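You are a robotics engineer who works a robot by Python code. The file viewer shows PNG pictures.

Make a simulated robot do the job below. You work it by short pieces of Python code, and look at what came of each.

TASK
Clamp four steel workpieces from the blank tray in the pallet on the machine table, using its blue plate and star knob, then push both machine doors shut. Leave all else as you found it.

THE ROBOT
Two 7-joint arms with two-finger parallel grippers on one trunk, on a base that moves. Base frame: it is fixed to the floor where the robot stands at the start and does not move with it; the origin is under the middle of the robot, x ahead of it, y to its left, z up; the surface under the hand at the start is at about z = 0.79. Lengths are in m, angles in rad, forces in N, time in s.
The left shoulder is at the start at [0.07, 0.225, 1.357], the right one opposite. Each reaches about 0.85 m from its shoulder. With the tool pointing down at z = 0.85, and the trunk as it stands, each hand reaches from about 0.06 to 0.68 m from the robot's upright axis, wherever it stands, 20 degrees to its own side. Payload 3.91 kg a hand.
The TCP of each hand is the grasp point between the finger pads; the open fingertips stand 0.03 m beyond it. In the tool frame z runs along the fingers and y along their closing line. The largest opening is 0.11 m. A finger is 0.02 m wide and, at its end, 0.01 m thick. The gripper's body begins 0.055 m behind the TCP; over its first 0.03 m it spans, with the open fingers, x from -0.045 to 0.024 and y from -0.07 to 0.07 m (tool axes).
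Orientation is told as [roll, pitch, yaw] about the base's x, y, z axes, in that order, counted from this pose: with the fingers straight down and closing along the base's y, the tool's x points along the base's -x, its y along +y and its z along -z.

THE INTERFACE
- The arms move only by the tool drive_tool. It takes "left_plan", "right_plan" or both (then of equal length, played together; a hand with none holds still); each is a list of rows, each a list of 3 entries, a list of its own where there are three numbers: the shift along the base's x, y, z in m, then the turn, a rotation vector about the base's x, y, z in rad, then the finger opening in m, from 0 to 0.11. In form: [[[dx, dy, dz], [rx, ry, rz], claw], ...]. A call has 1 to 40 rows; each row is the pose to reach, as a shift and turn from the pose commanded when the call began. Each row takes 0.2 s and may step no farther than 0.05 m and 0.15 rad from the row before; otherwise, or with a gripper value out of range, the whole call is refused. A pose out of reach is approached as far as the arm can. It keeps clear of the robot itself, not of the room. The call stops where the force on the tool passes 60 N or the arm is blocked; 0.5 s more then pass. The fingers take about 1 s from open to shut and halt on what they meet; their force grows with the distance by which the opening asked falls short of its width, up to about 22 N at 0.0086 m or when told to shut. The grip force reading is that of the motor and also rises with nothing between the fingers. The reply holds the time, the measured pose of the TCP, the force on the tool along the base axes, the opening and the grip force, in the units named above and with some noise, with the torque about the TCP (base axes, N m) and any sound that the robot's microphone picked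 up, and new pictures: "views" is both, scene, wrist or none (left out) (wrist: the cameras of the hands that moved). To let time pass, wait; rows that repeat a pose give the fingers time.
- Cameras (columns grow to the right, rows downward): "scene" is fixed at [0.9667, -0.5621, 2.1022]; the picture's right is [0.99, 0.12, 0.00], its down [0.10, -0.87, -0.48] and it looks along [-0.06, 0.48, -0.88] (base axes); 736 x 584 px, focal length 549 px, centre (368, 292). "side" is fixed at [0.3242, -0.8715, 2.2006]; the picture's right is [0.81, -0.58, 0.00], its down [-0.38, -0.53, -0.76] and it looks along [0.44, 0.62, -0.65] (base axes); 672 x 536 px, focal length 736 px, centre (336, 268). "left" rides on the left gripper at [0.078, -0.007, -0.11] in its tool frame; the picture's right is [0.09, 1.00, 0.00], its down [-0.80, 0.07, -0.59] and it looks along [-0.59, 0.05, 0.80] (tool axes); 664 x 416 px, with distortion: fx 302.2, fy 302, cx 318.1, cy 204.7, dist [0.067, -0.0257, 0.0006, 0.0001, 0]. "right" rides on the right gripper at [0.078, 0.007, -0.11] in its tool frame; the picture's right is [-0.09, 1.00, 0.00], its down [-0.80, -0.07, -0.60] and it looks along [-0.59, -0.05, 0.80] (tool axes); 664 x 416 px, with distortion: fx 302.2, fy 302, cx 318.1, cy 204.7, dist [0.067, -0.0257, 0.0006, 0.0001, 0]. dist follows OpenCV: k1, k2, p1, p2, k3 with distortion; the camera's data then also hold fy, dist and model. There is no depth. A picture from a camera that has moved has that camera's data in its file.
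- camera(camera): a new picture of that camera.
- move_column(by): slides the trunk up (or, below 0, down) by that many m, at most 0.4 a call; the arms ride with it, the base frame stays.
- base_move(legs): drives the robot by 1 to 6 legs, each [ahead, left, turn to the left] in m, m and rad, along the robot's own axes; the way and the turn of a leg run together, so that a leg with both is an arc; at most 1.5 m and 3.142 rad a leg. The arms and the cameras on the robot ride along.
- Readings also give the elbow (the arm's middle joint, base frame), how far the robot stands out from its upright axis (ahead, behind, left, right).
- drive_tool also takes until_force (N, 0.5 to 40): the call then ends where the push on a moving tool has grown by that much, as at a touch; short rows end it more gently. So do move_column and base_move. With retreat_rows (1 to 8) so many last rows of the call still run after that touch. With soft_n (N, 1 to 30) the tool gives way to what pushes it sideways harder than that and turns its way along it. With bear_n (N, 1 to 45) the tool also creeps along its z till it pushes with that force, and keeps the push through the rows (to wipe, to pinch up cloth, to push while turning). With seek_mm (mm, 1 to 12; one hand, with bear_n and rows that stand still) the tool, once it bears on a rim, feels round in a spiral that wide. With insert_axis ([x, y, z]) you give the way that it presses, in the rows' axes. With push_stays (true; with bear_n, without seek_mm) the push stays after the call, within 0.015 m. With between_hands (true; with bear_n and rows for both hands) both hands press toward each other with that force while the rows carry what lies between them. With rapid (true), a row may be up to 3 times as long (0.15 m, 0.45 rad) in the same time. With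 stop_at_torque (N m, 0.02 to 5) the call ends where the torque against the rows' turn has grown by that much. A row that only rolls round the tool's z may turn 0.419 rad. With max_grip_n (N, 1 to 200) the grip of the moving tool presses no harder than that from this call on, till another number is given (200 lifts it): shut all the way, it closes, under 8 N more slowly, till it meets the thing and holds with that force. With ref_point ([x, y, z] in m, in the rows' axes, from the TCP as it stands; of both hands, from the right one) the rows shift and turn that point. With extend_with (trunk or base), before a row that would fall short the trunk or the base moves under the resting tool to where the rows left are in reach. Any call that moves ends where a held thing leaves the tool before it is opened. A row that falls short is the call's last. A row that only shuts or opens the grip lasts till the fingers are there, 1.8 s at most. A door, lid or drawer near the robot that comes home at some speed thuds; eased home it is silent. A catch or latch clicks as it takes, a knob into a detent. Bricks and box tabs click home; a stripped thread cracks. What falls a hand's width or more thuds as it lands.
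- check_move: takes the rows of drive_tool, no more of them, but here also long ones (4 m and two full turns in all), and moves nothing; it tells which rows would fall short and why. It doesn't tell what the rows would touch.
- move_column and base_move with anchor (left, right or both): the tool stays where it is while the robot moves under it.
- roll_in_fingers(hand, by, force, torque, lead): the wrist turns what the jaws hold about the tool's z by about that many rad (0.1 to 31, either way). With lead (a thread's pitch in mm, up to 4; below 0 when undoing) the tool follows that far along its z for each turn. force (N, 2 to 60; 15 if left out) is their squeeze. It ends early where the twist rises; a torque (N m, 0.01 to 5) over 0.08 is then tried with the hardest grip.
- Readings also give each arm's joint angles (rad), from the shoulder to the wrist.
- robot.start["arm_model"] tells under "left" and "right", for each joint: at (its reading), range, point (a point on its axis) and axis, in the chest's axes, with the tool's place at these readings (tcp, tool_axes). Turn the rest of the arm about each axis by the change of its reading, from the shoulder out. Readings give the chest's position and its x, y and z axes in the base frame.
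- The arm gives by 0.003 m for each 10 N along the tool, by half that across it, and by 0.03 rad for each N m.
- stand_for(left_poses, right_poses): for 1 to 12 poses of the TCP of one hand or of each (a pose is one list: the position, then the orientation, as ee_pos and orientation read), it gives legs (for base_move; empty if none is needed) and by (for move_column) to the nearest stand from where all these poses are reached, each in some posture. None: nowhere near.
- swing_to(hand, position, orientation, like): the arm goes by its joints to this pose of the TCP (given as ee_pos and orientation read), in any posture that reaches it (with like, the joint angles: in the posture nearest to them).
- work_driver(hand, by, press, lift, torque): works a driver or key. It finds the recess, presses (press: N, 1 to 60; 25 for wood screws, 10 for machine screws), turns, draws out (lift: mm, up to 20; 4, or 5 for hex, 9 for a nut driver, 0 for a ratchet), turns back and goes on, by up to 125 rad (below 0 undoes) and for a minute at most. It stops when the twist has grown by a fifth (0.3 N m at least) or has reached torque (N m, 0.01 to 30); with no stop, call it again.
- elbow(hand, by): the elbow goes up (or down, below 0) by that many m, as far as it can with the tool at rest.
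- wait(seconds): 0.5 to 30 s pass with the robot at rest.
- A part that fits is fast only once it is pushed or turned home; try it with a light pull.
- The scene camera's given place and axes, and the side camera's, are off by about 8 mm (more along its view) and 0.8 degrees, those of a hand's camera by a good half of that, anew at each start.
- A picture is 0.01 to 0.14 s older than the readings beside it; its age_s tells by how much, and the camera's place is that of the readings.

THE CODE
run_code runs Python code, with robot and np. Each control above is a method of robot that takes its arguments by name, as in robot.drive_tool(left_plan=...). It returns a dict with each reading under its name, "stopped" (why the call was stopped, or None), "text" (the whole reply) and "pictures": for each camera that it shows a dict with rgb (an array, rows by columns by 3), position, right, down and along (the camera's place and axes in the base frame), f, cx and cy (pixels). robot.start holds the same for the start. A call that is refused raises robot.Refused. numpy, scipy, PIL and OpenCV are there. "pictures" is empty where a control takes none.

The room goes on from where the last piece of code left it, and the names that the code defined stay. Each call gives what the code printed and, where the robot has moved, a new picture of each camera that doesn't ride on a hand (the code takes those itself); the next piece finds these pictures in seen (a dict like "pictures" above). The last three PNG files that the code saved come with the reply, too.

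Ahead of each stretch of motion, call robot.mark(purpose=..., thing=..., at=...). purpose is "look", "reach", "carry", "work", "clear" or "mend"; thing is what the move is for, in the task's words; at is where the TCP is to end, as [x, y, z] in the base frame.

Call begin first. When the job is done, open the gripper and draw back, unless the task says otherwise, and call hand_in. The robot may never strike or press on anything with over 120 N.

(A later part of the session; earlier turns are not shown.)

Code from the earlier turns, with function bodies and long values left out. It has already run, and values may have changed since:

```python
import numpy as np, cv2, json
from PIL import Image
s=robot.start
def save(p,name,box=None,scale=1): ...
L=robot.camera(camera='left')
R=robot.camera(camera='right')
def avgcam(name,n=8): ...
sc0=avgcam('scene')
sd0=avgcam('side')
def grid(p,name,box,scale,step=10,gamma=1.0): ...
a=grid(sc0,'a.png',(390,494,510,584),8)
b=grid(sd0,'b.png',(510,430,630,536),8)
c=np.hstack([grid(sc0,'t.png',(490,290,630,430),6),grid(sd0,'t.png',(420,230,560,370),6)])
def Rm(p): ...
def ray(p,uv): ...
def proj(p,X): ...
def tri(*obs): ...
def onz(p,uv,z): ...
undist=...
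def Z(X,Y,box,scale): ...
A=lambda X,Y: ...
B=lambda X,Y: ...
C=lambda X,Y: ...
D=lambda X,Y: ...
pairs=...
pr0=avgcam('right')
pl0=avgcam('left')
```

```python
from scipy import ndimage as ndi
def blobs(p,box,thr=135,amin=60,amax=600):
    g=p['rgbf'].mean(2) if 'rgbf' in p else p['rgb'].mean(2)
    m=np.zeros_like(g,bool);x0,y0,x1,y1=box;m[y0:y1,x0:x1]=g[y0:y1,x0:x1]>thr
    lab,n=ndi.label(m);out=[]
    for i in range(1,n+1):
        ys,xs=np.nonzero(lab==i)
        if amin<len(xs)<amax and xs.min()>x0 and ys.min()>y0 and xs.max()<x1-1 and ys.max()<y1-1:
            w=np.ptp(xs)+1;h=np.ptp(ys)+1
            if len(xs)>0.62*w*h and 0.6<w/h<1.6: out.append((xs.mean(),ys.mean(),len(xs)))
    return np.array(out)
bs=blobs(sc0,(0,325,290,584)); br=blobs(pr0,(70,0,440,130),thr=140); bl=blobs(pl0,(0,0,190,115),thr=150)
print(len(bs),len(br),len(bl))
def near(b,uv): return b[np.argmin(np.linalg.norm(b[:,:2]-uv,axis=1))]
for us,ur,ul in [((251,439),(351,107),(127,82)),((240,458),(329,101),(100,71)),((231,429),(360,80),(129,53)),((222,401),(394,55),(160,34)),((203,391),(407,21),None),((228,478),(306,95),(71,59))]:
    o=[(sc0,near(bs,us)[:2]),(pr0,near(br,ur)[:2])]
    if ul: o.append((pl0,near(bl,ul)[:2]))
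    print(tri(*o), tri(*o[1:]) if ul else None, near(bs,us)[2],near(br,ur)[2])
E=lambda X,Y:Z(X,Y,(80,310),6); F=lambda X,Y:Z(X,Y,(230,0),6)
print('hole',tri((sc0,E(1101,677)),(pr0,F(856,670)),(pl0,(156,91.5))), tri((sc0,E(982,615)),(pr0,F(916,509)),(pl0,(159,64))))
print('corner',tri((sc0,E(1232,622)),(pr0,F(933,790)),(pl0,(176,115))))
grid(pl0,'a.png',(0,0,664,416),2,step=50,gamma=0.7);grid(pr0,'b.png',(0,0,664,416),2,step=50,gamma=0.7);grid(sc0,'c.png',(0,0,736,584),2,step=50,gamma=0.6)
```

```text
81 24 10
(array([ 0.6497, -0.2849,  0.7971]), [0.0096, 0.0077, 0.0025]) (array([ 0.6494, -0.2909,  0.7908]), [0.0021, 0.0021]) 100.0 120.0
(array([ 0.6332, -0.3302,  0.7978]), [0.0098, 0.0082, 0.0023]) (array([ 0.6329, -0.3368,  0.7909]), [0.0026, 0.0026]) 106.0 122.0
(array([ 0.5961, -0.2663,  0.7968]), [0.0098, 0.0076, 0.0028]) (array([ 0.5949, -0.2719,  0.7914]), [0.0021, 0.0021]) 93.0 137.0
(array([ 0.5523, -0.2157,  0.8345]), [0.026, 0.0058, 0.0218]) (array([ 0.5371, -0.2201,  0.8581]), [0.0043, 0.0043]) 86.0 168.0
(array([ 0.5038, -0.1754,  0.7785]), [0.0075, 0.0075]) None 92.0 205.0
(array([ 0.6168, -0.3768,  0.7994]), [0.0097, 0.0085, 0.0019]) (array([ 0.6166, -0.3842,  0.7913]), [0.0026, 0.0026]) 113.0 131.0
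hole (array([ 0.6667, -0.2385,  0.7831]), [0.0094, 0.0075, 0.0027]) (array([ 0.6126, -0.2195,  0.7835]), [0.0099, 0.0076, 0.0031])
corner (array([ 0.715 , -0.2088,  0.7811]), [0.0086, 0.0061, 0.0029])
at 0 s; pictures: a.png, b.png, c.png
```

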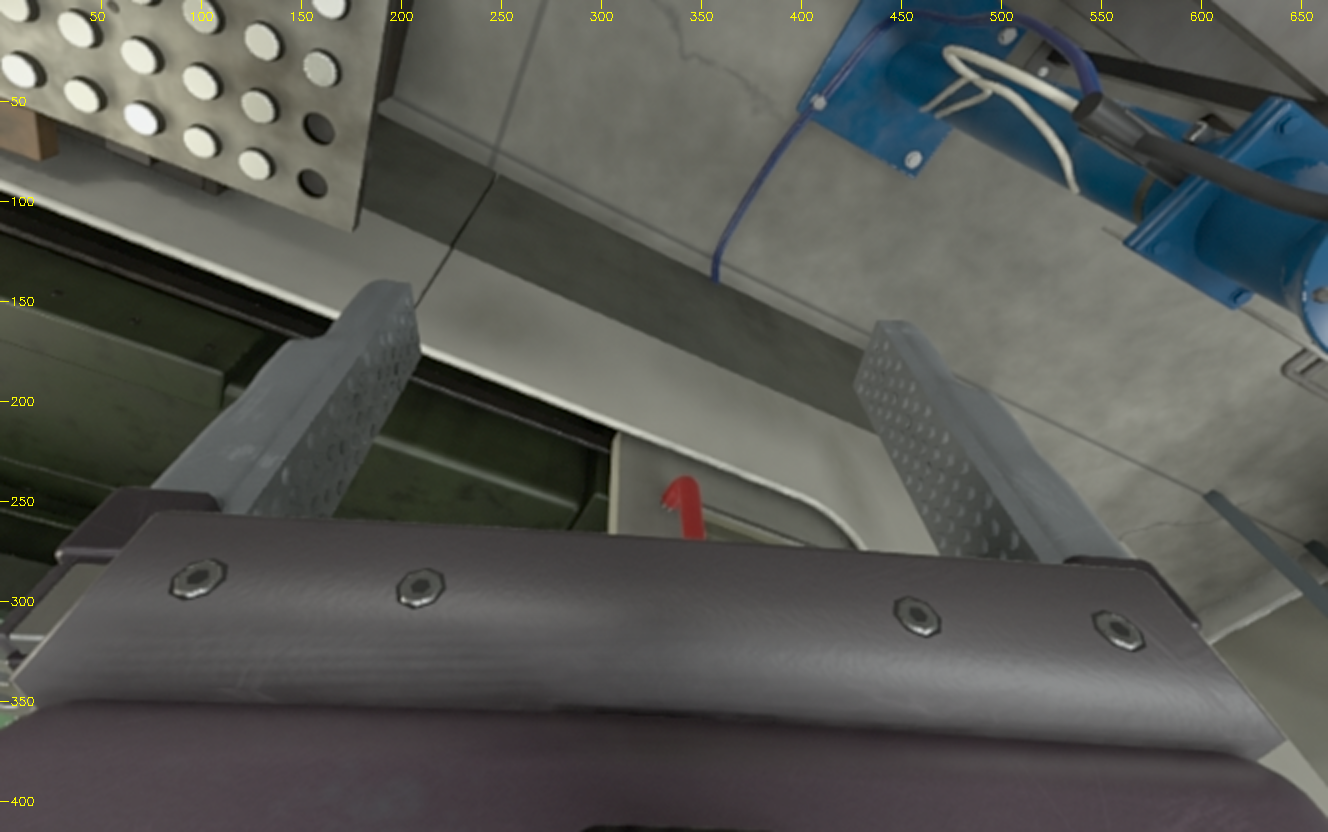

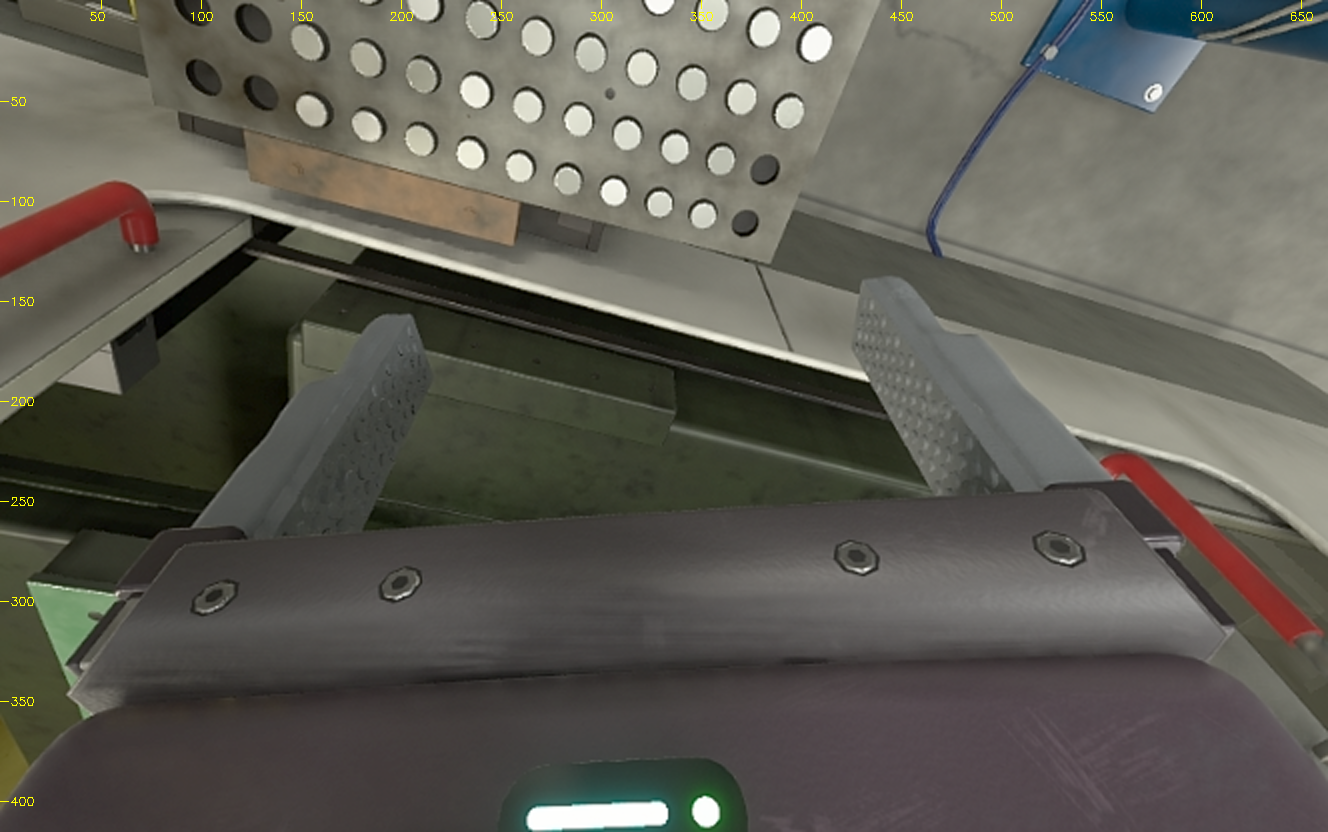

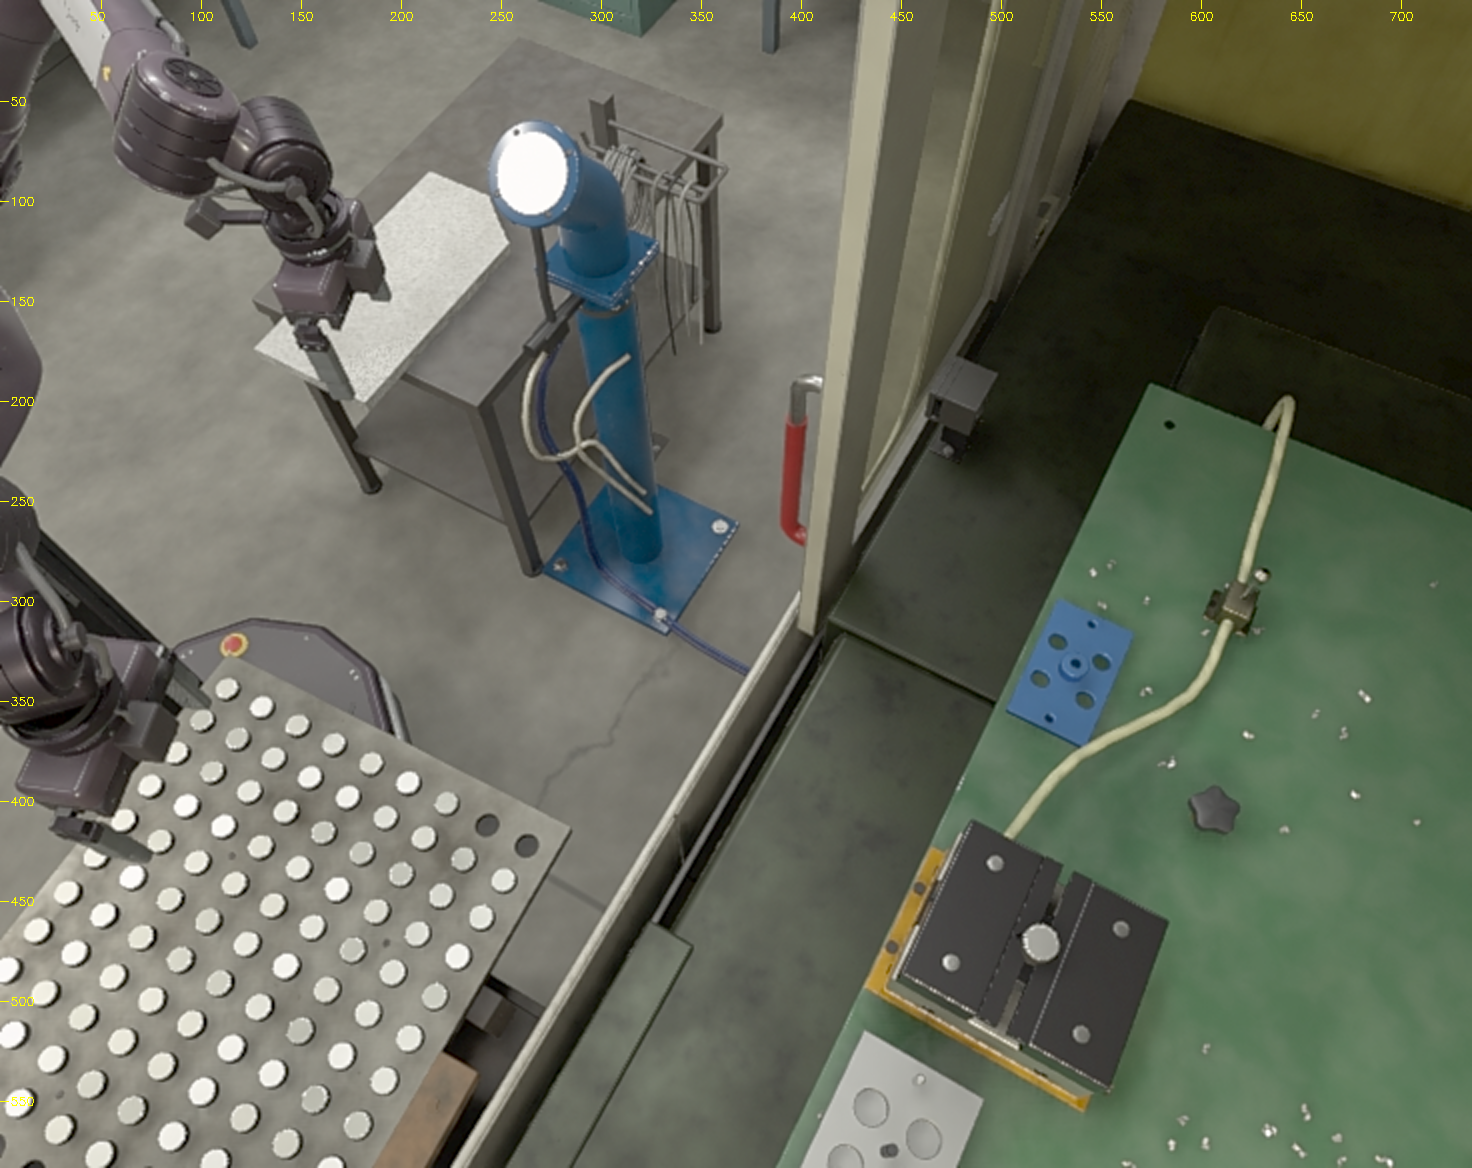

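```python
a=np.hstack([grid(sc0,'t.png',(265,180,425,340),5,gamma=0.7),grid(sd0,'t.png',(220,240,380,400),5,gamma=0.7)])
b=np.vstack([grid(sd0,'t.png',(70,446,370,536),5,gamma=0.7),grid(pl0,'t.png',(300,0,600,100),5,gamma=0.7),grid(pr0,'t.png',(364,0,664,70),5,gamma=0.7)])
c=np.hstack([grid(pr0,'t.png',(0,70,160,340),4,gamma=0.7),grid(pr0,'t.png',(524,70,664,340),4,gamma=0.7),grid(pl0,'t.png',(280,70,380,340),4,gamma=0.7)])
Image.fromarray(a).save('a.png');Image.fromarray(b).save('b.png');Image.fromarray(c).save('c.png')
```

```text
at 0 s; pictures: a.png, b.png, c.png
```

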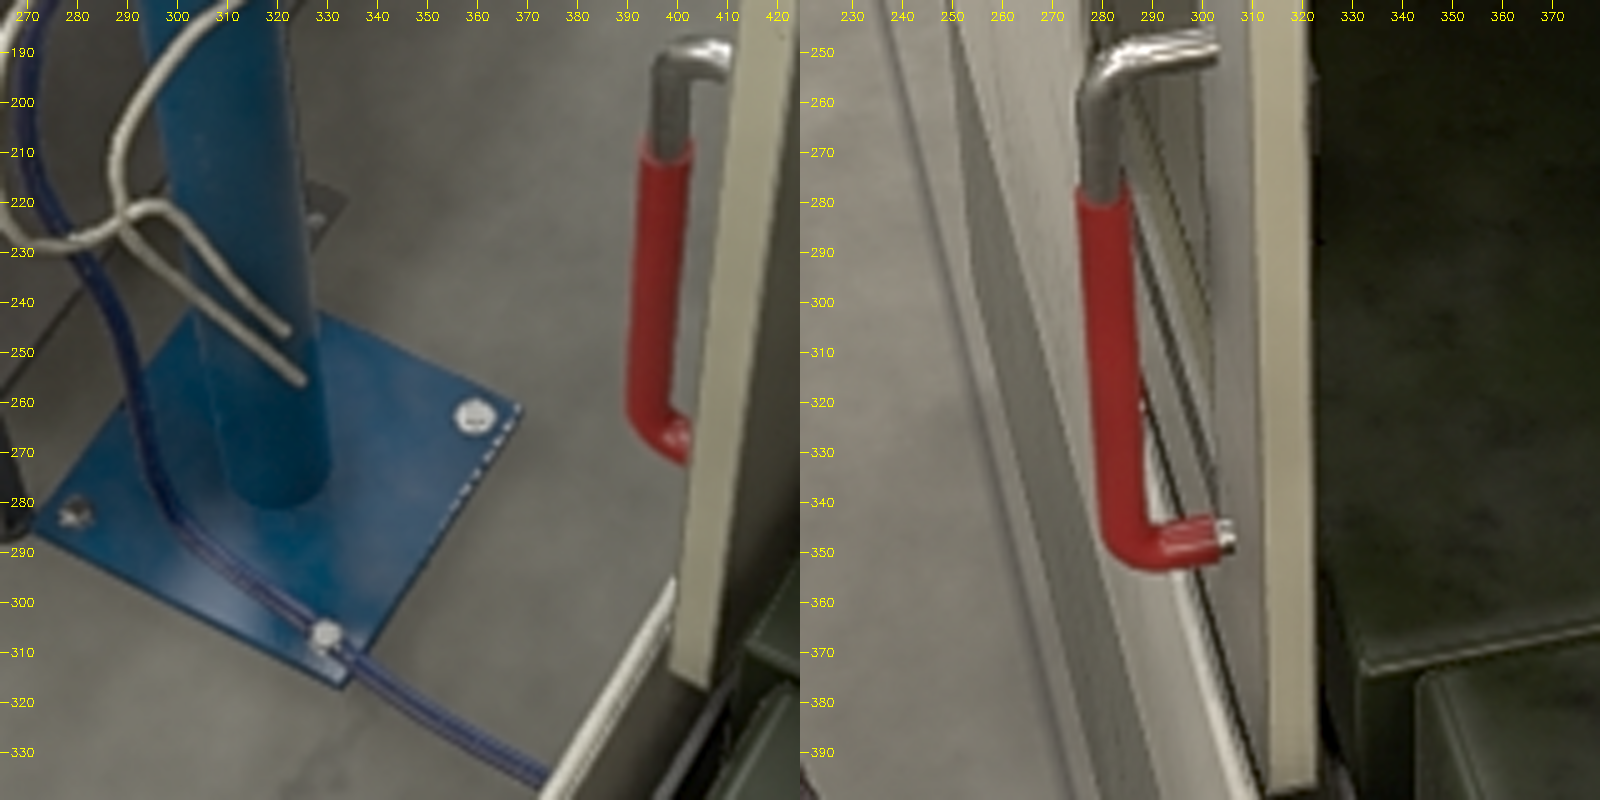

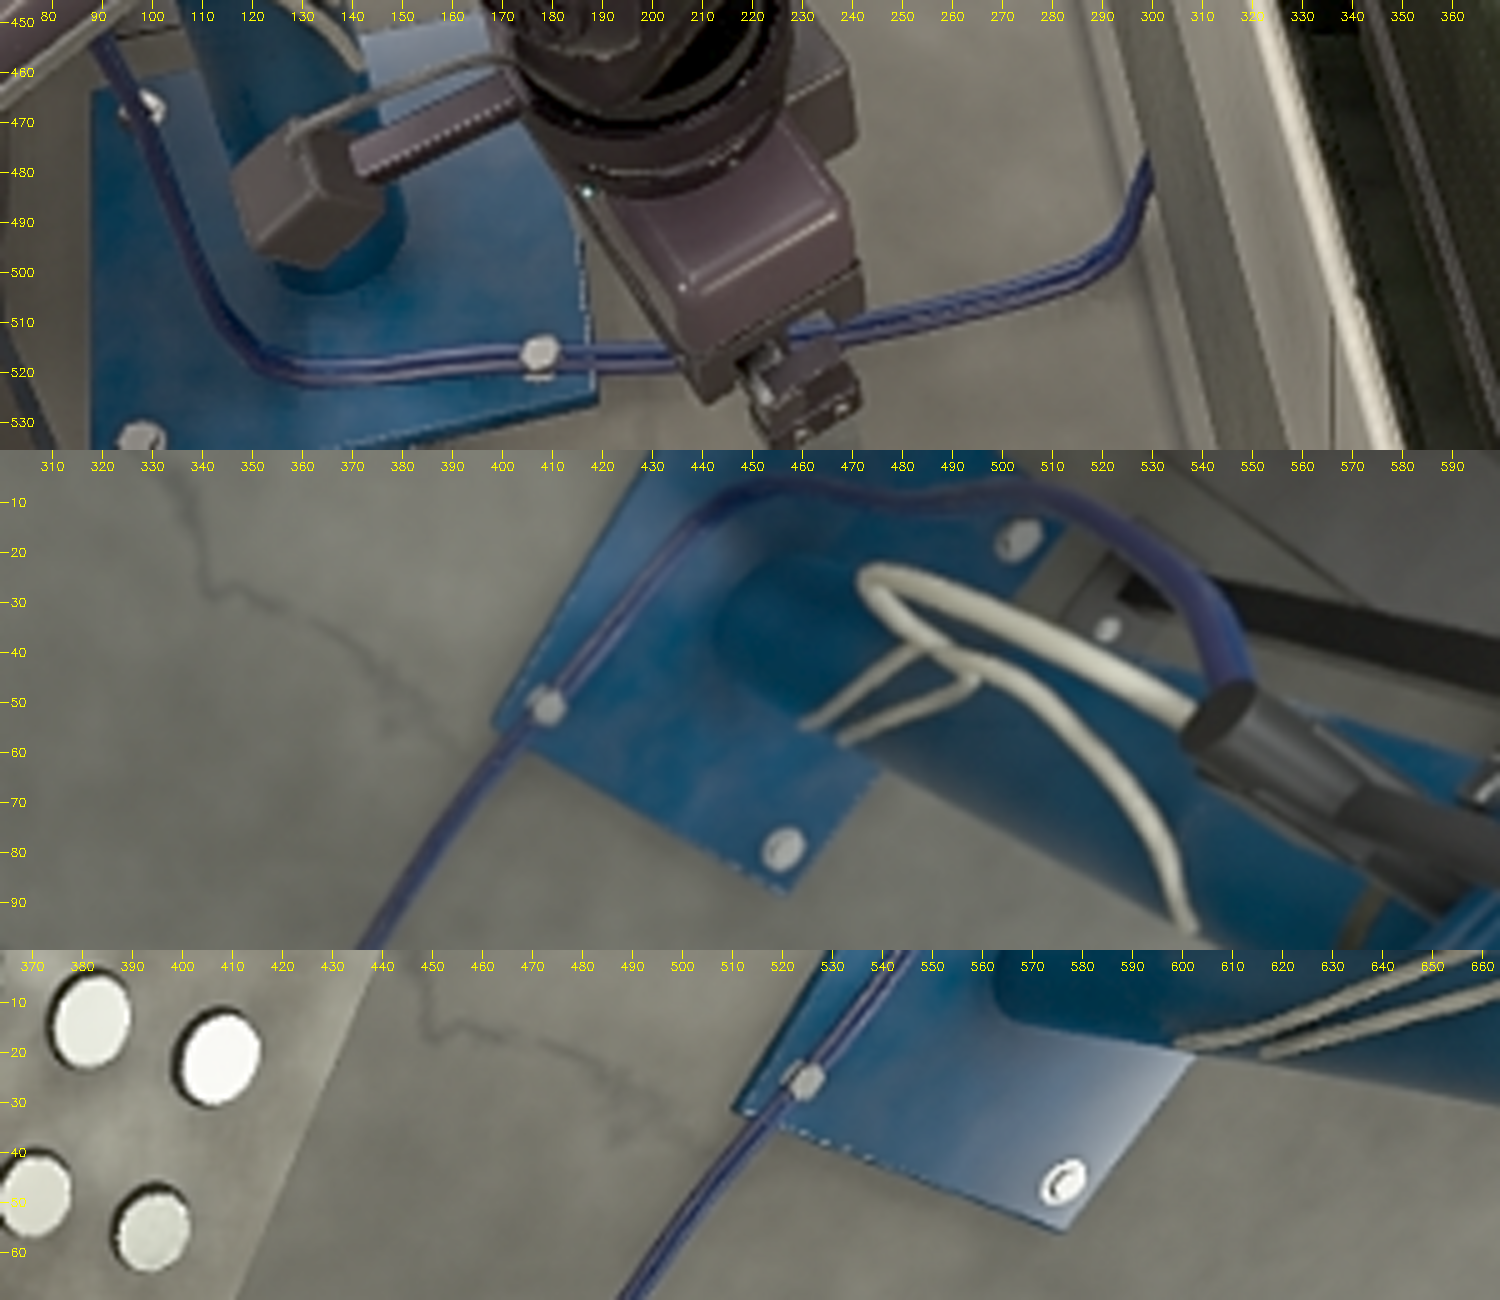

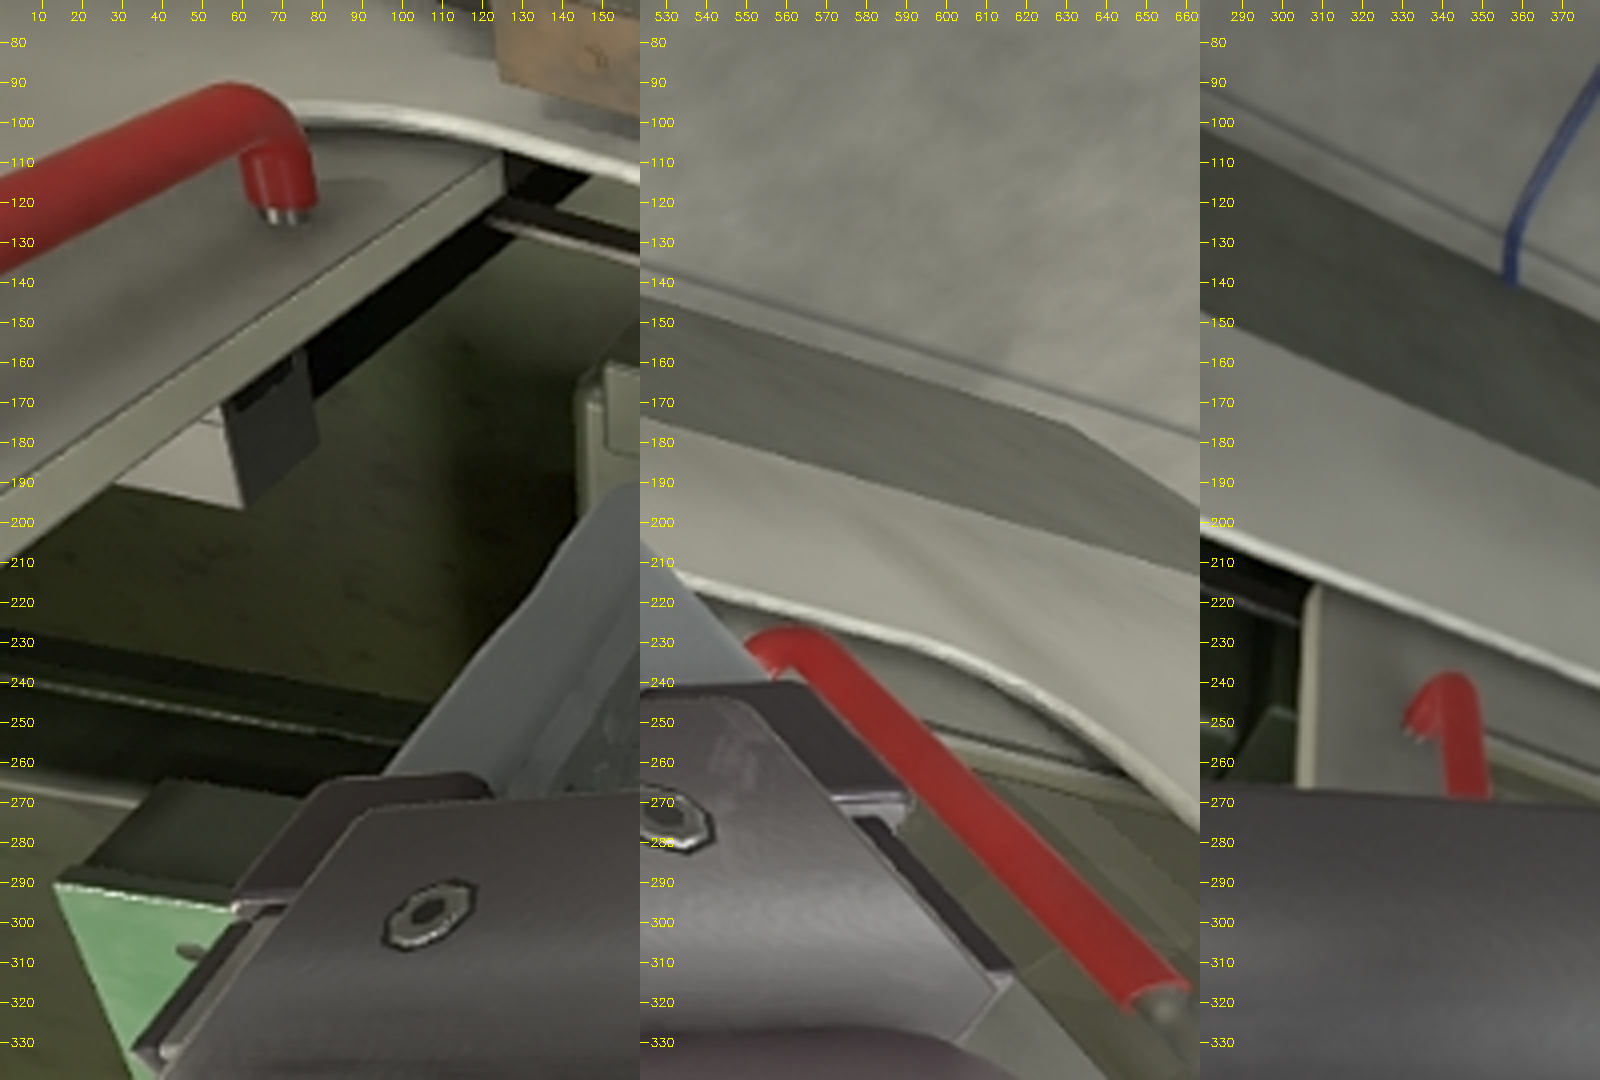

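```python
from scipy.optimize import least_squares
from scipy.spatial.transform import Rotation as Ro
def ortho(R):
    U,_,Vt=np.linalg.svd(R);return U@Vt
def corr(p,d):
    R=ortho(Rm(p));q=dict(p);q['position']=np.array(p['position'])+R@d[:3]
    R2=R@Ro.from_rotvec(d[3:6]).as_matrix();q['right'],q['down'],q['along']=R2.T;return q
IM={'sc':('scene',sc0),'sd':('side',sd0),'l0':('left',pl0),'r0':('right',pr0)}
OBS=[]
for k,(u,v) in pairs.items():
    if k!='knob': OBS+= [(k,'sc',u),(k,'sd',v)]
a1=lambda X,Y:Z(X,Y,(265,180),5); a2=lambda X,Y:Z(X-800,Y,(220,240),5)
b1=lambda X,Y:Z(X,Y,(70,446),5); b2=lambda X,Y:Z(X,Y-450,(300,0),5); b3=lambda X,Y:Z(X,Y-950,(364,0),5)
c1=lambda X,Y:Z(X,Y,(0,70),4); c2=lambda X,Y:Z(X-640,Y,(524,70),4); c3=lambda X,Y:Z(X-1200,Y,(280,70),4)
OBS+=[('bolt1','sc',a1(326,634)),('bolt1','sd',b1(540,352)),('bolt1','l0',b2(548,707)),('bolt1','r0',b3(806,1081)),
('bolt2','sc',a1(475,414)),('bolt2','l0',b2(786,849)),('bolt2','r0',b3(1067,1183)),
('bolt3','sc',a1(74,511)),('bolt3','sd',b1(139,439)),
('bc1','sc',a1(344,686)),('bc1','sd',b1(597,392)),('bc1','l0',b2(494,725)),('bc1','r0',b3(737,1110)),
('bc2','sc',a1(523,406)),('bc2','l0',b2(787,896)),('bc2','r0',b3(1066,1233)),
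('redtop','sc',a1(667,148)),('redtop','sd',a2(1102,192)),('redtop','r0',c2(1160,1001)),
('doorb','sc',a1(709,689)),('doorb','sd',a2(1316,785)),
('thole','sc',(584.3,212.2)),('thole','sd',(401.4,212.7)),
('hose1','sc',a1(289,333)),('hose1','l0',b2(803,726)),('hose1','r0',b3(1178,1044)),
('hose2','sc',a1(303,382)),('hose2','l0',b2(840,741)),('hose2','r0',b3(1262,1055)),
('th1','sc',E(1101,677)),('th1','r0',F(856,670)),('th1','l0',(156,91.3)),('th2','sc',E(982,615)),('th2','r0',F(916,509)),('th2','l0',(159,64))]
# tray grid: i along machine-left(+v) index, j along +u; (0,0) = empty far-left hole
def rz(a): return np.array([[np.cos(a),-np.sin(a),0],[np.sin(a),np.cos(a),0],[0,0,1]])
def gpt(g,ij):
    ij=np.asarray(ij,float).reshape(-1,2)
    return (np.c_[-ij[:,0]*g[4],-ij[:,1]*g[5],np.zeros(len(ij))]@rz(g[3]).T)+g[:3]
g0=np.array([0.6667,-0.2385,0.797,np.radians(-19.5),0.057,0.0487])
GOBS=[]
for nm,b,ref in(('sc',bs,(251,439)),('r0',br,(351,107)),('l0',bl,(127,82))):
    p=IM[nm][1];P=np.array([onz(p,x[:2],0.797) for x in b]);P0=onz(p,near(b,ref)[:2],0.797)
    q=-(P-P0)@rz(g0[3]);ij=q[:,:2]/g0[4:6]+[0,1]
    print(nm,np.abs(ij-ij.round()).max())
    GOBS.append((nm,ij.round(),b[:,:2]))
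cams=['scene','side','left','right']
def BA(verbose=True):
    global MOUNT,PT,G
    names=sorted({o[0] for o in OBS})
    X0=[tri(*[(IM[i][1],uv) for k,i,uv in OBS if k==n])[0] for n in names]
    x0=np.r_[np.zeros(24),g0,np.ravel(X0)]
    byim={i:([names.index(k) for k,j,uv in OBS if j==i],np.array([uv for k,j,uv in OBS if j==i])) for i in IM}
    def res(x):
        M=dict(zip(cams,x[:24].reshape(4,6)));g=x[24:30];X=x[30:].reshape(-1,3);r=[]
        P={i:corr(p,M[c]) for i,(c,p) in IM.items()}
        for i,(ix,uv) in byim.items():
            if len(ix): r.append(((proj(P[i],X[ix])-uv)/0.35).ravel())
        for nm,ij,uv in GOBS: r.append(((proj(P[nm],gpt(g,ij))-uv)/0.4).ravel())
        for c in cams:
            k=1 if c in('scene','side') else 0.55
            r.append(M[c]/(k*np.array([.005,.005,.008,.008,.008,.008])))
        for grp in (['pl1','pl2','pl3','plh1','plh2','plH1','plH3','plH4'],['pal_c1','pal_c2','pk1','pk2','pk3'],['bolt1','bolt2','bolt3'],['bc1','bc2']):
            z=X[[names.index(n) for n in grp],2]; r.append((z-z.mean())/0.001)
        r.append([(X[names.index('bc1'),2]-0.012)/0.005])
        return np.concatenate(r)
    s=least_squares(res,x0,loss='soft_l1',f_scale=2,x_scale=0.01)
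    MOUNT=dict(zip(cams,s.x[:24].reshape(4,6)));G=s.x[24:30];PT=dict(zip(names,s.x[30:].reshape(-1,3)))
    if verbose:
        print('rms',np.sqrt(np.mean(s.fun**2)),np.abs(s.fun).max());[print(c,MOUNT[c]) for c in cams];print('G',G,np.degrees(G[3]))
BA()
for k,v in PT.items(): print(k,v)
```

```text
sc 0.10000477334379632
r0 0.05820120366453985
l0 0.04410049207630568
rms 1.9045140693767233 25.493227914106946
scene [-0.0068  0.0001 -0.0019 -0.0014 -0.0047 -0.0075]
side [ 0.0013 -0.0046 -0.002  -0.0058  0.0013  0.0013]
left [-0.0005 -0.0005  0.0015 -0.0003 -0.003   0.0031]
right [ 0.0006  0.0006  0.0023 -0.003   0.0106  0.0017]
G [ 0.6624 -0.2388  0.8048 -0.3357  0.0563  0.0483] -19.232615706792274
bc1 [0.6805 0.4368 0.0114]
bc2 [0.7984 0.7342 0.0119]
bolt1 [0.6613 0.4748 0.0274]
bolt2 [0.7568 0.7101 0.0273]
bolt3 [0.4252 0.5683 0.0277]
boss [ 1.2387 -0.0621  1.0969]
doorb [0.9786 0.0885 0.7877]
hose1 [0.6278 0.5954 0.2397]
hose2 [0.632  0.6126 0.2731]
pal_c1 [ 1.0524 -0.4346  1.1036]
pal_c2 [ 1.1537 -0.4746  1.1038]
pin1top [ 1.0969 -0.4683  1.1308]
pk1 [ 1.062  -0.4928  1.1047]
pk2 [ 1.1062 -0.5106  1.1047]
pk3 [ 1.0445 -0.5371  1.1042]
pl1 [1.226  0.0193 1.0813]
pl2 [ 1.3037 -0.0116  1.0811]
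pl3 [ 1.1731 -0.1141  1.0814]
plH1 [ 1.2256 -0.0314  1.0815]
plH3 [ 1.2074 -0.076   1.0819]
plH4 [ 1.2519 -0.0937  1.0817]
plh1 [ 1.2611 -0.0062  1.0816]
plh2 [ 1.2164 -0.1177  1.0817]
redtop [0.9303 0.1737 1.1402]
studtop [ 1.0744 -0.524   1.1548]
th1 [ 0.6625 -0.2383  0.7921]
th2 [ 0.6092 -0.2197  0.7926]
thole [1.3609 0.2732 1.0699]
at 0 s; pictures: none, as the robot has not moved
```

```python
def cam(i): return corr(IM[i][1],MOUNT[IM[i][0]])
def resid(th=0.7):
    for k,i,uv in OBS:
        e=proj(cam(i),PT[k])[0]-uv
        if np.linalg.norm(e)>th: print(k,i,e)
    for nm,ij,uv in GOBS:
        e=proj(cam(nm),gpt(G,ij))-uv; print(nm,e.std(0),np.abs(e).max())
resid()
OBS=[o for o in OBS if not o[0].startswith('hose')]
BA();resid()
TH=G[3]
def toM(X): return np.asarray(X)@rz(TH)
def toW(X): return np.asarray(X)@rz(TH).T
for k,v in PT.items(): print(k,v,toM(v))
print('knob',toM(tri((cam('sc'),pairs['knob'][0]),(cam('sd'),pairs['knob'][1]))[0]))
sc,sd,r0,l0=cam('sc'),cam('sd'),cam('r0'),cam('l0')
zt=PT['th1'][2]
print('tray corners',toM(onz(sc,E(1232,622),zt)),toM(onz(sc,E(208,105),zt)),toM(onz(r0,(77,52),zt)))
for nm,u,v in [('vise top NL',(486,411),(493,341.5)),('vise top FR',(584,460),(613,379)),('vise NR',(450,487),(523,400)),('vise FL',(None,None),None),('vise wp',(520,471),(553,355)),('lever',(631,287),(486,227)),('tablecorner',(575,191.5),(382,204))]:
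    if v: X,e=tri((sc,u),(sd,v));print(nm,toM(X),e)
```

```text
hose1 sc [0.7184 8.8977]
hose1 r0 [1.945  0.0783]
hose2 sc [-0.9278 -8.9226]
hose2 r0 [-2.3305  0.0419]
sc [0.1849 0.1491] 0.8145663538022383
r0 [0.2224 0.2514] 0.7792012608512664
l0 [0.2196 0.2518] 0.37176271843303255
rms 0.47756378806521876 2.4289364170785746
scene [-0.0067  0.0001 -0.002  -0.0014 -0.0047 -0.0076]
side [ 0.0012 -0.0045 -0.0023 -0.0057  0.0013  0.0013]
left [-0.0005 -0.0005  0.0016 -0.0002 -0.003   0.0032]
right [ 0.0006  0.0006  0.0022 -0.0031  0.0107  0.0016]
G [ 0.6624 -0.2387  0.8047 -0.3356  0.0563  0.0483] -19.226034882975082
sc [0.1849 0.1491] 0.81443143059332
r0 [0.2215 0.2511] 0.7730151883614838
l0 [0.219  0.2492] 0.37463404885426854
bc1 [0.6804 0.4368 0.0115] [0.4986 0.6365 0.0115]
bc2 [0.7983 0.7342 0.012 ] [0.512  0.9562 0.012 ]
bolt1 [0.6612 0.4749 0.0275] [0.4679 0.6661 0.0275]
bolt2 [0.7567 0.7101 0.0274] [0.4806 0.9197 0.0274]
bolt3 [0.4251 0.5683 0.0277] [0.2143 0.6766 0.0277]
boss [ 1.2388 -0.062   1.0968] [1.1901 0.3494 1.0968]
doorb [0.9786 0.0886 0.7876] [0.8949 0.406  0.7876]
pal_c1 [ 1.0525 -0.4345  1.1034] [ 1.1369 -0.0637  1.1034]
pal_c2 [ 1.1539 -0.4745  1.1036] [ 1.2458 -0.0681  1.1036]
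pin1top [ 1.097  -0.4683  1.1306] [ 1.1901 -0.0809  1.1306]
pk1 [ 1.0621 -0.4928  1.1046] [ 1.1652 -0.1155  1.1046]
pk2 [ 1.1063 -0.5106  1.1046] [ 1.2128 -0.1178  1.1046]
pk3 [ 1.0446 -0.537   1.1041] [ 1.1632 -0.1631  1.1041]
pl1 [1.2261 0.0195 1.0813] [1.1513 0.4221 1.0813]
pl2 [ 1.3038 -0.0115  1.0811] [1.2349 0.4185 1.0811]
pl3 [ 1.1732 -0.114   1.0814] [1.1453 0.2787 1.0814]
plH1 [ 1.2257 -0.0313  1.0814] [1.1676 0.3741 1.0814]
plH3 [ 1.2075 -0.0758  1.0819] [1.1651 0.326  1.0819]
plH4 [ 1.252  -0.0935  1.0816] [1.2129 0.324  1.0816]
plh1 [ 1.2612 -0.0061  1.0816] [1.1929 0.4096 1.0816]
plh2 [ 1.2165 -0.1176  1.0816] [1.1874 0.2896 1.0816]
redtop [0.9303 0.1739 1.1401] [0.8211 0.4706 1.1401]
studtop [ 1.0745 -0.5239  1.1546] [ 1.1871 -0.1409  1.1546]
th1 [ 0.6625 -0.2382  0.792 ] [ 0.704  -0.0068  0.792 ]
th2 [ 0.6092 -0.2196  0.7925] [ 0.6475 -0.0068  0.7925]
thole [1.3609 0.2734 1.0699] [1.195  0.7063 1.0699]
knob [1.3528 0.2598 1.1023]
tray corners [0.7393 0.0362 0.792 ] [0.2189 0.0344 0.792 ] [ 0.7404 -0.5855  0.792 ]
vise top NL [1.1484 0.1118 1.2023] [0.0011, 0.0011]
vise top FR [1.3788 0.1053 1.0736] [0.0538, 0.0538]
vise NR [ 1.1407 -0.0259  1.1965] [0.0019, 0.0019]
vise wp [1.2297 0.0399 1.2158] [0.0002, 0.0002]
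lever [1.3208 0.4931 1.1532] [0.0002, 0.0002]
tablecorner [1.1581 0.7532 1.0729] [0.0003, 0.0003]
at 0 s; pictures: none, as the robot has not moved
```

```python
zt=PT['th1'][2]
e1=onz(sc,(575,191.5),1.073);e2=onz(sc,(389,583),1.073);print('table edge ang',np.degrees(np.arctan2(*(e1-e2)[[1,0]]))-90)
TH=np.radians(-21.6)
for k in ['boss','doorb','redtop','studtop','th1','bc1','bc2','bolt3','pal_c1']: print(k,toM(PT[k]))
print('knob',toM(tri((sc,pairs['knob'][0]),(sd,pairs['knob'][1]))[0]))
print('tray corners',toM(onz(sc,E(1232,622),zt)),toM(onz(sc,E(208,105),zt)),toM(onz(r0,(77,52),zt)))
def onu(p,uv,u):
    o,d=ray(p,uv);o=toM(o);d=toM(d);return o+d*(u-o[0])/d[0]
def onv(p,uv,v):
    o,d=ray(p,uv);o=toM(o);d=toM(d);return o+d*(v-o[1])/d[1]
X,e=tri((sc,(338,407)),(r0,(396,177)),(sd,(337,508)));print('seam top',toM(X),e)
us=toM(X)[0]
print('sill',[onu(sc,uv,us) for uv in[(398,297),(228,582)]],[onu(r0,uv,us) for uv in[(90,97),(300,152),(600,232),(663,275)]])
print('floor line l0',[toM(onz(l0,uv,0)) for uv in[(190,57),(247,87),(358,140),(430,175)]])
print('band l0',[onu(l0,uv,us) for uv in[(182,104),(226,123),(435,215),(247,87)]])
for z in (0,0.1,0.3,0.5): print('cart',z,[toM(onz(l0,uv,z)) for uv in[(196,49),(207,0)]])
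for z in (0.15,0.2,0.25,0.3,0.35): print('base',z,[onz(sc,uv,z)[:2] for uv in[(86,323),(125,309),(160,313),(187,333),(196,364),(205,368),(116,321)]])
print('wood', toM(tri((r0,(257,123)),(l0,(21,80)))[0]),toM(tri((r0,(257,123)),(sc,(239,537)))[0]),'frame',toM(tri((r0,(299,125)),(l0,(109,97)))[0]))
uh=toM(PT['redtop'])[0]
print('right handle',[onu(r0,uv,uh) for uv in[(0,124),(55,99)]],'right door edge',[onu(r0,uv,toM(PT['doorb'])[0]) for uv in[(125,118),(0,209)]])
print('left handle',[onv(sd,uv,toM(PT['redtop'])[1]) for uv in[(279.5,260),(284,345),(303,249),(306,347),(275,279),(285.5,279)]])
print('left door',[onv(sd,uv,toM(PT['doorb'])[1]) for uv in[(313.5,398),(323,397),(305,0),(318,0)]])
print('pedestal top',[ (toM(X),e) for X,e in [tri((sc,(266,87)),(sd,(55,268))),tri((sc,(307,152)),(l0,(562,121)))]])
# blank diameter
for nm,b in(('sc',bs),('r0',br)):
    p=cam(nm);ds=[]
    for x in b:
        P=onz(p,x[:2],G[2]);J=np.array([proj(p,P+d)[0]-proj(p,P)[0] for d in([1e-3,0,0],[0,1e-3,0])]);ds.append(2*np.sqrt(x[2]/abs(np.linalg.det(J))/np.pi))
    print(nm,np.percentile(ds,[5,50,95]))
```

```text
table edge ang -21.75140752043005
boss [1.1746 0.3984 1.0968]
doorb [0.8773 0.4427 0.7876]
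redtop [0.8009 0.5042 1.1401]
studtop [ 1.192  -0.0916  1.1546]
th1 [0.7037 0.0224 0.792 ]
bc1 [0.4718 0.6567 0.0115]
bc2 [0.472  0.9765 0.012 ]
bolt3 [0.186  0.6849 0.0277]
pal_c1 [ 1.1385 -0.0166  1.1034]
knob [1.3409 0.3157 1.1023]
tray corners [0.7372 0.0668 0.792 ] [0.2173 0.0434 0.792 ] [ 0.764  -0.5543  0.792 ]
seam top [0.8402 0.1439 0.7864] [0.0013, 0.0038, 0.0045]
sill [array([0.8402, 0.4608, 0.8395]), array([ 0.8402, -0.2919,  0.8376])] [array([ 0.8402, -0.5352,  0.8059]), array([ 0.8402, -0.103 ,  0.7955]), array([0.8402, 0.7458, 0.8041]), array([0.8402, 0.8069, 0.9393])]
floor line l0 [array([ 0.8776, -0.1315,  0.    ]), array([0.8854, 0.1222, 0.    ]), array([0.8823, 0.708 , 0.    ]), array([0.8873, 1.1669, 0.    ])]
band l0 [array([0.8402, 0.0061, 0.5193]), array([0.8402, 0.1378, 0.5161]), array([0.8402, 0.9594, 0.5215]), array([0.8402, 0.1324, 0.1309])]
cart 0 [array([ 0.8354, -0.1155,  0.    ]), array([ 0.6469, -0.1142,  0.    ])]
cart 0.1 [array([ 0.8043, -0.0912,  0.1   ]), array([ 0.6289, -0.0899,  0.1   ])]
cart 0.3 [array([ 0.7421, -0.0425,  0.3   ]), array([ 0.5929, -0.0414,  0.3   ])]
cart 0.5 [array([0.6799, 0.0062, 0.5   ]), array([0.557 , 0.0071, 0.5   ])]
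base 0.15 [array([-0.2613,  0.2196]), array([-0.1299,  0.2988]), array([0.0142, 0.2993]), array([0.1456, 0.2283]), array([0.216 , 0.1076]), array([0.2542, 0.0963]), array([-0.1471,  0.243 ])]
base 0.2 [array([-0.2301,  0.1995]), array([-0.102 ,  0.2767]), array([0.0385, 0.2772]), array([0.1664, 0.208 ]), array([0.2351, 0.0904]), array([0.2722, 0.0794]), array([-0.1188,  0.2224])]
base 0.25 [array([-0.1988,  0.1795]), array([-0.0741,  0.2546]), array([0.0627, 0.2551]), array([0.1873, 0.1877]), array([0.2541, 0.0732]), array([0.2903, 0.0625]), array([-0.0905,  0.2017])]
base 0.3 [array([-0.1676,  0.1594]), array([-0.0462,  0.2326]), array([0.0869, 0.233 ]), array([0.2081, 0.1675]), array([0.2732, 0.0561]), array([0.3084, 0.0456]), array([-0.0621,  0.1811])]
base 0.35 [array([-0.1363,  0.1394]), array([-0.0183,  0.2105]), array([0.1111, 0.2109]), array([0.229 , 0.1472]), array([0.2922, 0.0389]), array([0.3264, 0.0287]), array([-0.0338,  0.1604])]
wood [ 0.799  -0.2112  0.7951] [ 0.8007 -0.2123  0.793 ] frame [ 0.8265 -0.114   0.6734]
right handle [array([ 0.8009, -0.5207,  1.0298]), array([ 0.8009, -0.5194,  0.9231])] right door edge [array([ 0.8773, -0.4841,  0.7848]), array([ 0.8773, -0.4842,  1.1092])]
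left handle [array([0.8022, 0.5042, 1.1907]), array([0.7996, 0.5042, 0.9277]), array([0.8541, 0.5042, 1.2106]), array([0.8524, 0.5042, 0.9069]), array([0.7896, 0.5042, 1.1391]), array([0.8127, 0.5042, 1.1341])]
left door [array([0.8543, 0.4427, 0.7887]), array([0.8781, 0.4427, 0.7853]), array([0.8607, 0.4427, 1.7661]), array([0.8817, 0.4427, 1.7641])]
pedestal top [(array([0.3122, 0.7073, 1.1069]), [0.0042, 0.0042]), (array([0.3836, 0.7487, 0.8696]), [0.0012, 0.0012])]
sc [25.8928 26.8228 27.5348]
r0 [24.9269 26.025  26.3188]
at 0 s; pictures: none, as the robot has not moved
```

```python
AM=robot.start['arm_model']
def fk(hand,q):
    m=AM[hand];R=np.eye(3);t=np.zeros(3);pts=[]
    for i in range(7):
        p=np.array(m['point'][i]);a=np.array(m['axis'][i]);a=a/np.linalg.norm(a)
        pts.append(R@p+t)
        Ri=Ro.from_rotvec(a*(q[i]-m['at'][i])).as_matrix()
        t=t+R@(p-Ri@p);R=R@Ri
    return R@np.array(m['tcp'])+t, R@ortho(np.array(m['tool_axes']).T), np.array(pts)
R0=np.diag([-1.,1,-1])
def Rtool(rpy): return Ro.from_euler('xyz',rpy).as_matrix()@R0
def ik(hand,p,R,q0,w=0.002):
    lo,hi=np.array(AM[hand]['range']).T
    def f(q):
        a,b,_=fk(hand,q);return np.r_[a-p,0.3*Ro.from_matrix(b@R.T).as_rotvec(),w*q[4]]
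    s=least_squares(f,np.clip(q0,lo+1e-3,hi-1e-3),bounds=(lo,hi));return s.x,np.linalg.norm(s.fun[:6])
T={'tray':(0.706,-0.026,0.824),'tray4':(0.712,-0.171,0.824),'trayup':(0.72,-0.05,1.0),'mid':(0.95,-0.09,1.22),'palup':(1.216,-0.116,1.22),'pal':(1.216,-0.116,1.138),'palnear':(1.168,-0.068,1.138),'overvise':(1.10,0.1,1.29),'plateup':(1.175,0.398,1.25),'plate':(1.175,0.398,1.114),'knobup':(1.341,0.316,1.28),'knob':(1.341,0.316,1.115)}
for (u0,v0,ph,zc) in [(0.53,0.215,-60,1.357),(0.53,0.215,-60,1.44),(0.52,0.21,-55,1.44)]:
    print(u0,v0,ph,zc);q=np.array([2.0,0.1,-2.4,1.3,0,0.9,2.5])
    Rb=rz(np.radians(ph));c=np.array([u0,v0,zc])+Rb@[0.0075,0,0]
    for k,P in T.items():
        best=None
        for qq in (q,np.array(AM['left']['at']),np.array([2.5,0.9,-2.0,1.2,0,1,1.5]),np.array([1.2,0.3,-1.5,1.2,-0.5,0.5,1.5])):
            q1,e=ik('left',Rb.T@(np.array(P)-c),Rb.T@R0,qq)
            if best is None or e<best[1]-1e-4: best=(q1,e)
        q,e=best
        print('  ',k,q.round(2),round(e,4),'elbow',(Rb@fk('left',q)[2][3]+c).round(3))
```

```text
0.53 0.215 -60 1.357
   tray [-0.21  0.17 -0.7   1.76 -0.   -1.49  1.76] 0.0 elbow [0.773 0.325 1.062]
   tray4 [ 0.17 -0.13 -0.63  1.26 -0.   -1.47  1.69] 0.0 elbow [0.753 0.183 1.068]
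   trayup [-0.1   0.07 -0.65  2.12  0.   -2.    1.7 ] 0.0 elbow [0.764 0.282 1.057]
   mid [ 2.29  0.42 -2.43  1.31 -1.47  0.91  3.  ] 0.1095 elbow [0.966 0.131 1.532]
   palup [ 1.97  0.4  -2.57  0.55 -1.47  0.88  2.62] 0.0085 elbow [0.987 0.091 1.453]
   pal [ 1.88  0.45 -2.57  0.66 -1.23  0.84  2.83] 0.0001 elbow [1.    0.097 1.427]
   palnear [ 2.1   0.75 -2.43  1.22 -1.26  0.52  3.  ] 0.0 elbow [1.033 0.187 1.46 ]
   overvise [ 0.02  2.34  0.04  1.87 -1.36  0.74  3.  ] 0.0001 elbow [0.957 0.361 1.566]
   plateup [ 0.37  2.57 -1.06  1.73 -0.98  0.81  2.32] 0.0 elbow [0.877 0.424 1.586]
   plate [-0.17  2.49 -1.3   1.83 -0.    0.64  2.83] 0.0 elbow [0.954 0.328 1.58 ]
   knobup [-0.41  2.43 -0.96  1.05 -0.07  1.29  3.  ] 0.0 elbow [0.991 0.287 1.551]
   knob [-0.63  2.23 -0.79  1.11 -0.07  0.98  3.  ] 0.0 elbow [1.031 0.293 1.488]
0.53 0.215 -60 1.44
   tray [-0.15  0.13 -0.7   1.46 -0.   -1.26  1.76] 0.0 elbow [0.77  0.305 1.142]
   tray4 [ 0.25 -0.18 -0.61  0.9  -0.   -1.21  1.69] 0.0 elbow [0.749 0.156 1.161]
   trayup [-0.16  0.12 -0.65  1.95  0.   -1.76  1.7 ] 0.0 elbow [0.767 0.304 1.142]
   mid [ 0.19 -0.01 -0.04  2.02  0.   -2.01  1.09] 0.085 elbow [0.799 0.197 1.15 ]
   palup [ 0.92  0.28  0.21  1.03 -0.   -1.99  0.7 ] 0.0 elbow [0.958 0.101 1.283]
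   pal [ 0.82  0.26  0.23  0.96 -0.   -1.82  0.7 ] 0.0 elbow [0.945 0.112 1.259]
   palnear [ 0.57  0.2   0.3   1.37  0.   -1.98  0.69] 0.0 elbow [0.906 0.147 1.205]
   overvise [-0.08  2.01  0.13  1.9  -1.47  0.44  3.  ] 0.0081 elbow [1.011 0.376 1.568]
   plateup [ 0.06  2.57 -1.26  1.84 -0.31  0.74  2.67] 0.0 elbow [0.913 0.363 1.681]
   plate [-0.26  2.28 -1.24  1.76 -0.    0.49  2.83] 0.0 elbow [0.997 0.341 1.612]
   knobup [-0.49  2.34 -0.9   1.12 -0.07  1.12  3.  ] 0.0 elbow [1.01  0.29  1.609]
   knob [-0.88  2.1  -0.58  1.02 -0.07  0.88  3.  ] 0.0 elbow [1.051 0.295 1.518]
0.52 0.21 -55 1.44
   tray [-0.12  0.11 -0.74  1.43 -0.   -1.27  1.7 ] 0.0 elbow [0.75  0.309 1.141]
   tray4 [ 0.29 -0.23 -0.65  0.81 -0.   -1.19  1.65] 0.0 elbow [0.737 0.154 1.168]
   trayup [-0.12  0.1  -0.69  1.91  0.   -1.76  1.65] 0.0 elbow [0.749 0.306 1.141]
   mid [ 0.28 -0.03 -0.11  1.92  0.   -2.01  1.07] 0.0808 elbow [0.796 0.191 1.158]
   palup [ 1.03  0.22  0.13  0.87  0.   -1.92  0.7 ] 0.0 elbow [0.952 0.107 1.307]
   pal [ 0.94  0.21  0.15  0.79 -0.   -1.75  0.7 ] 0.0 elbow [0.943 0.115 1.284]
   palnear [ 0.66  0.17  0.21  1.26  0.   -1.93  0.69] 0.0 elbow [0.904 0.151 1.219]
   overvise [ 2.61  1.11 -2.57  1.78 -1.47  0.39  3.  ] 0.0208 elbow [1.012 0.361 1.556]
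   plateup [-0.1   2.57 -1.12  1.8  -0.22  0.77  2.76] 0.0 elbow [0.911 0.358 1.68 ]
   plate [-0.42  2.3  -1.04  1.71 -0.    0.51  2.88] 0.0 elbow [0.988 0.347 1.608]
   knobup [-0.64  2.36 -0.71  1.02 -0.11  1.16  3.  ] 0.0 elbow [1.004 0.299 1.595]
   knob [-1.07  2.17 -0.37  0.91 -0.1   0.93  3.  ] 0.0 elbow [1.04  0.302 1.503]
at 0 s; pictures: none, as the robot has not moved
```

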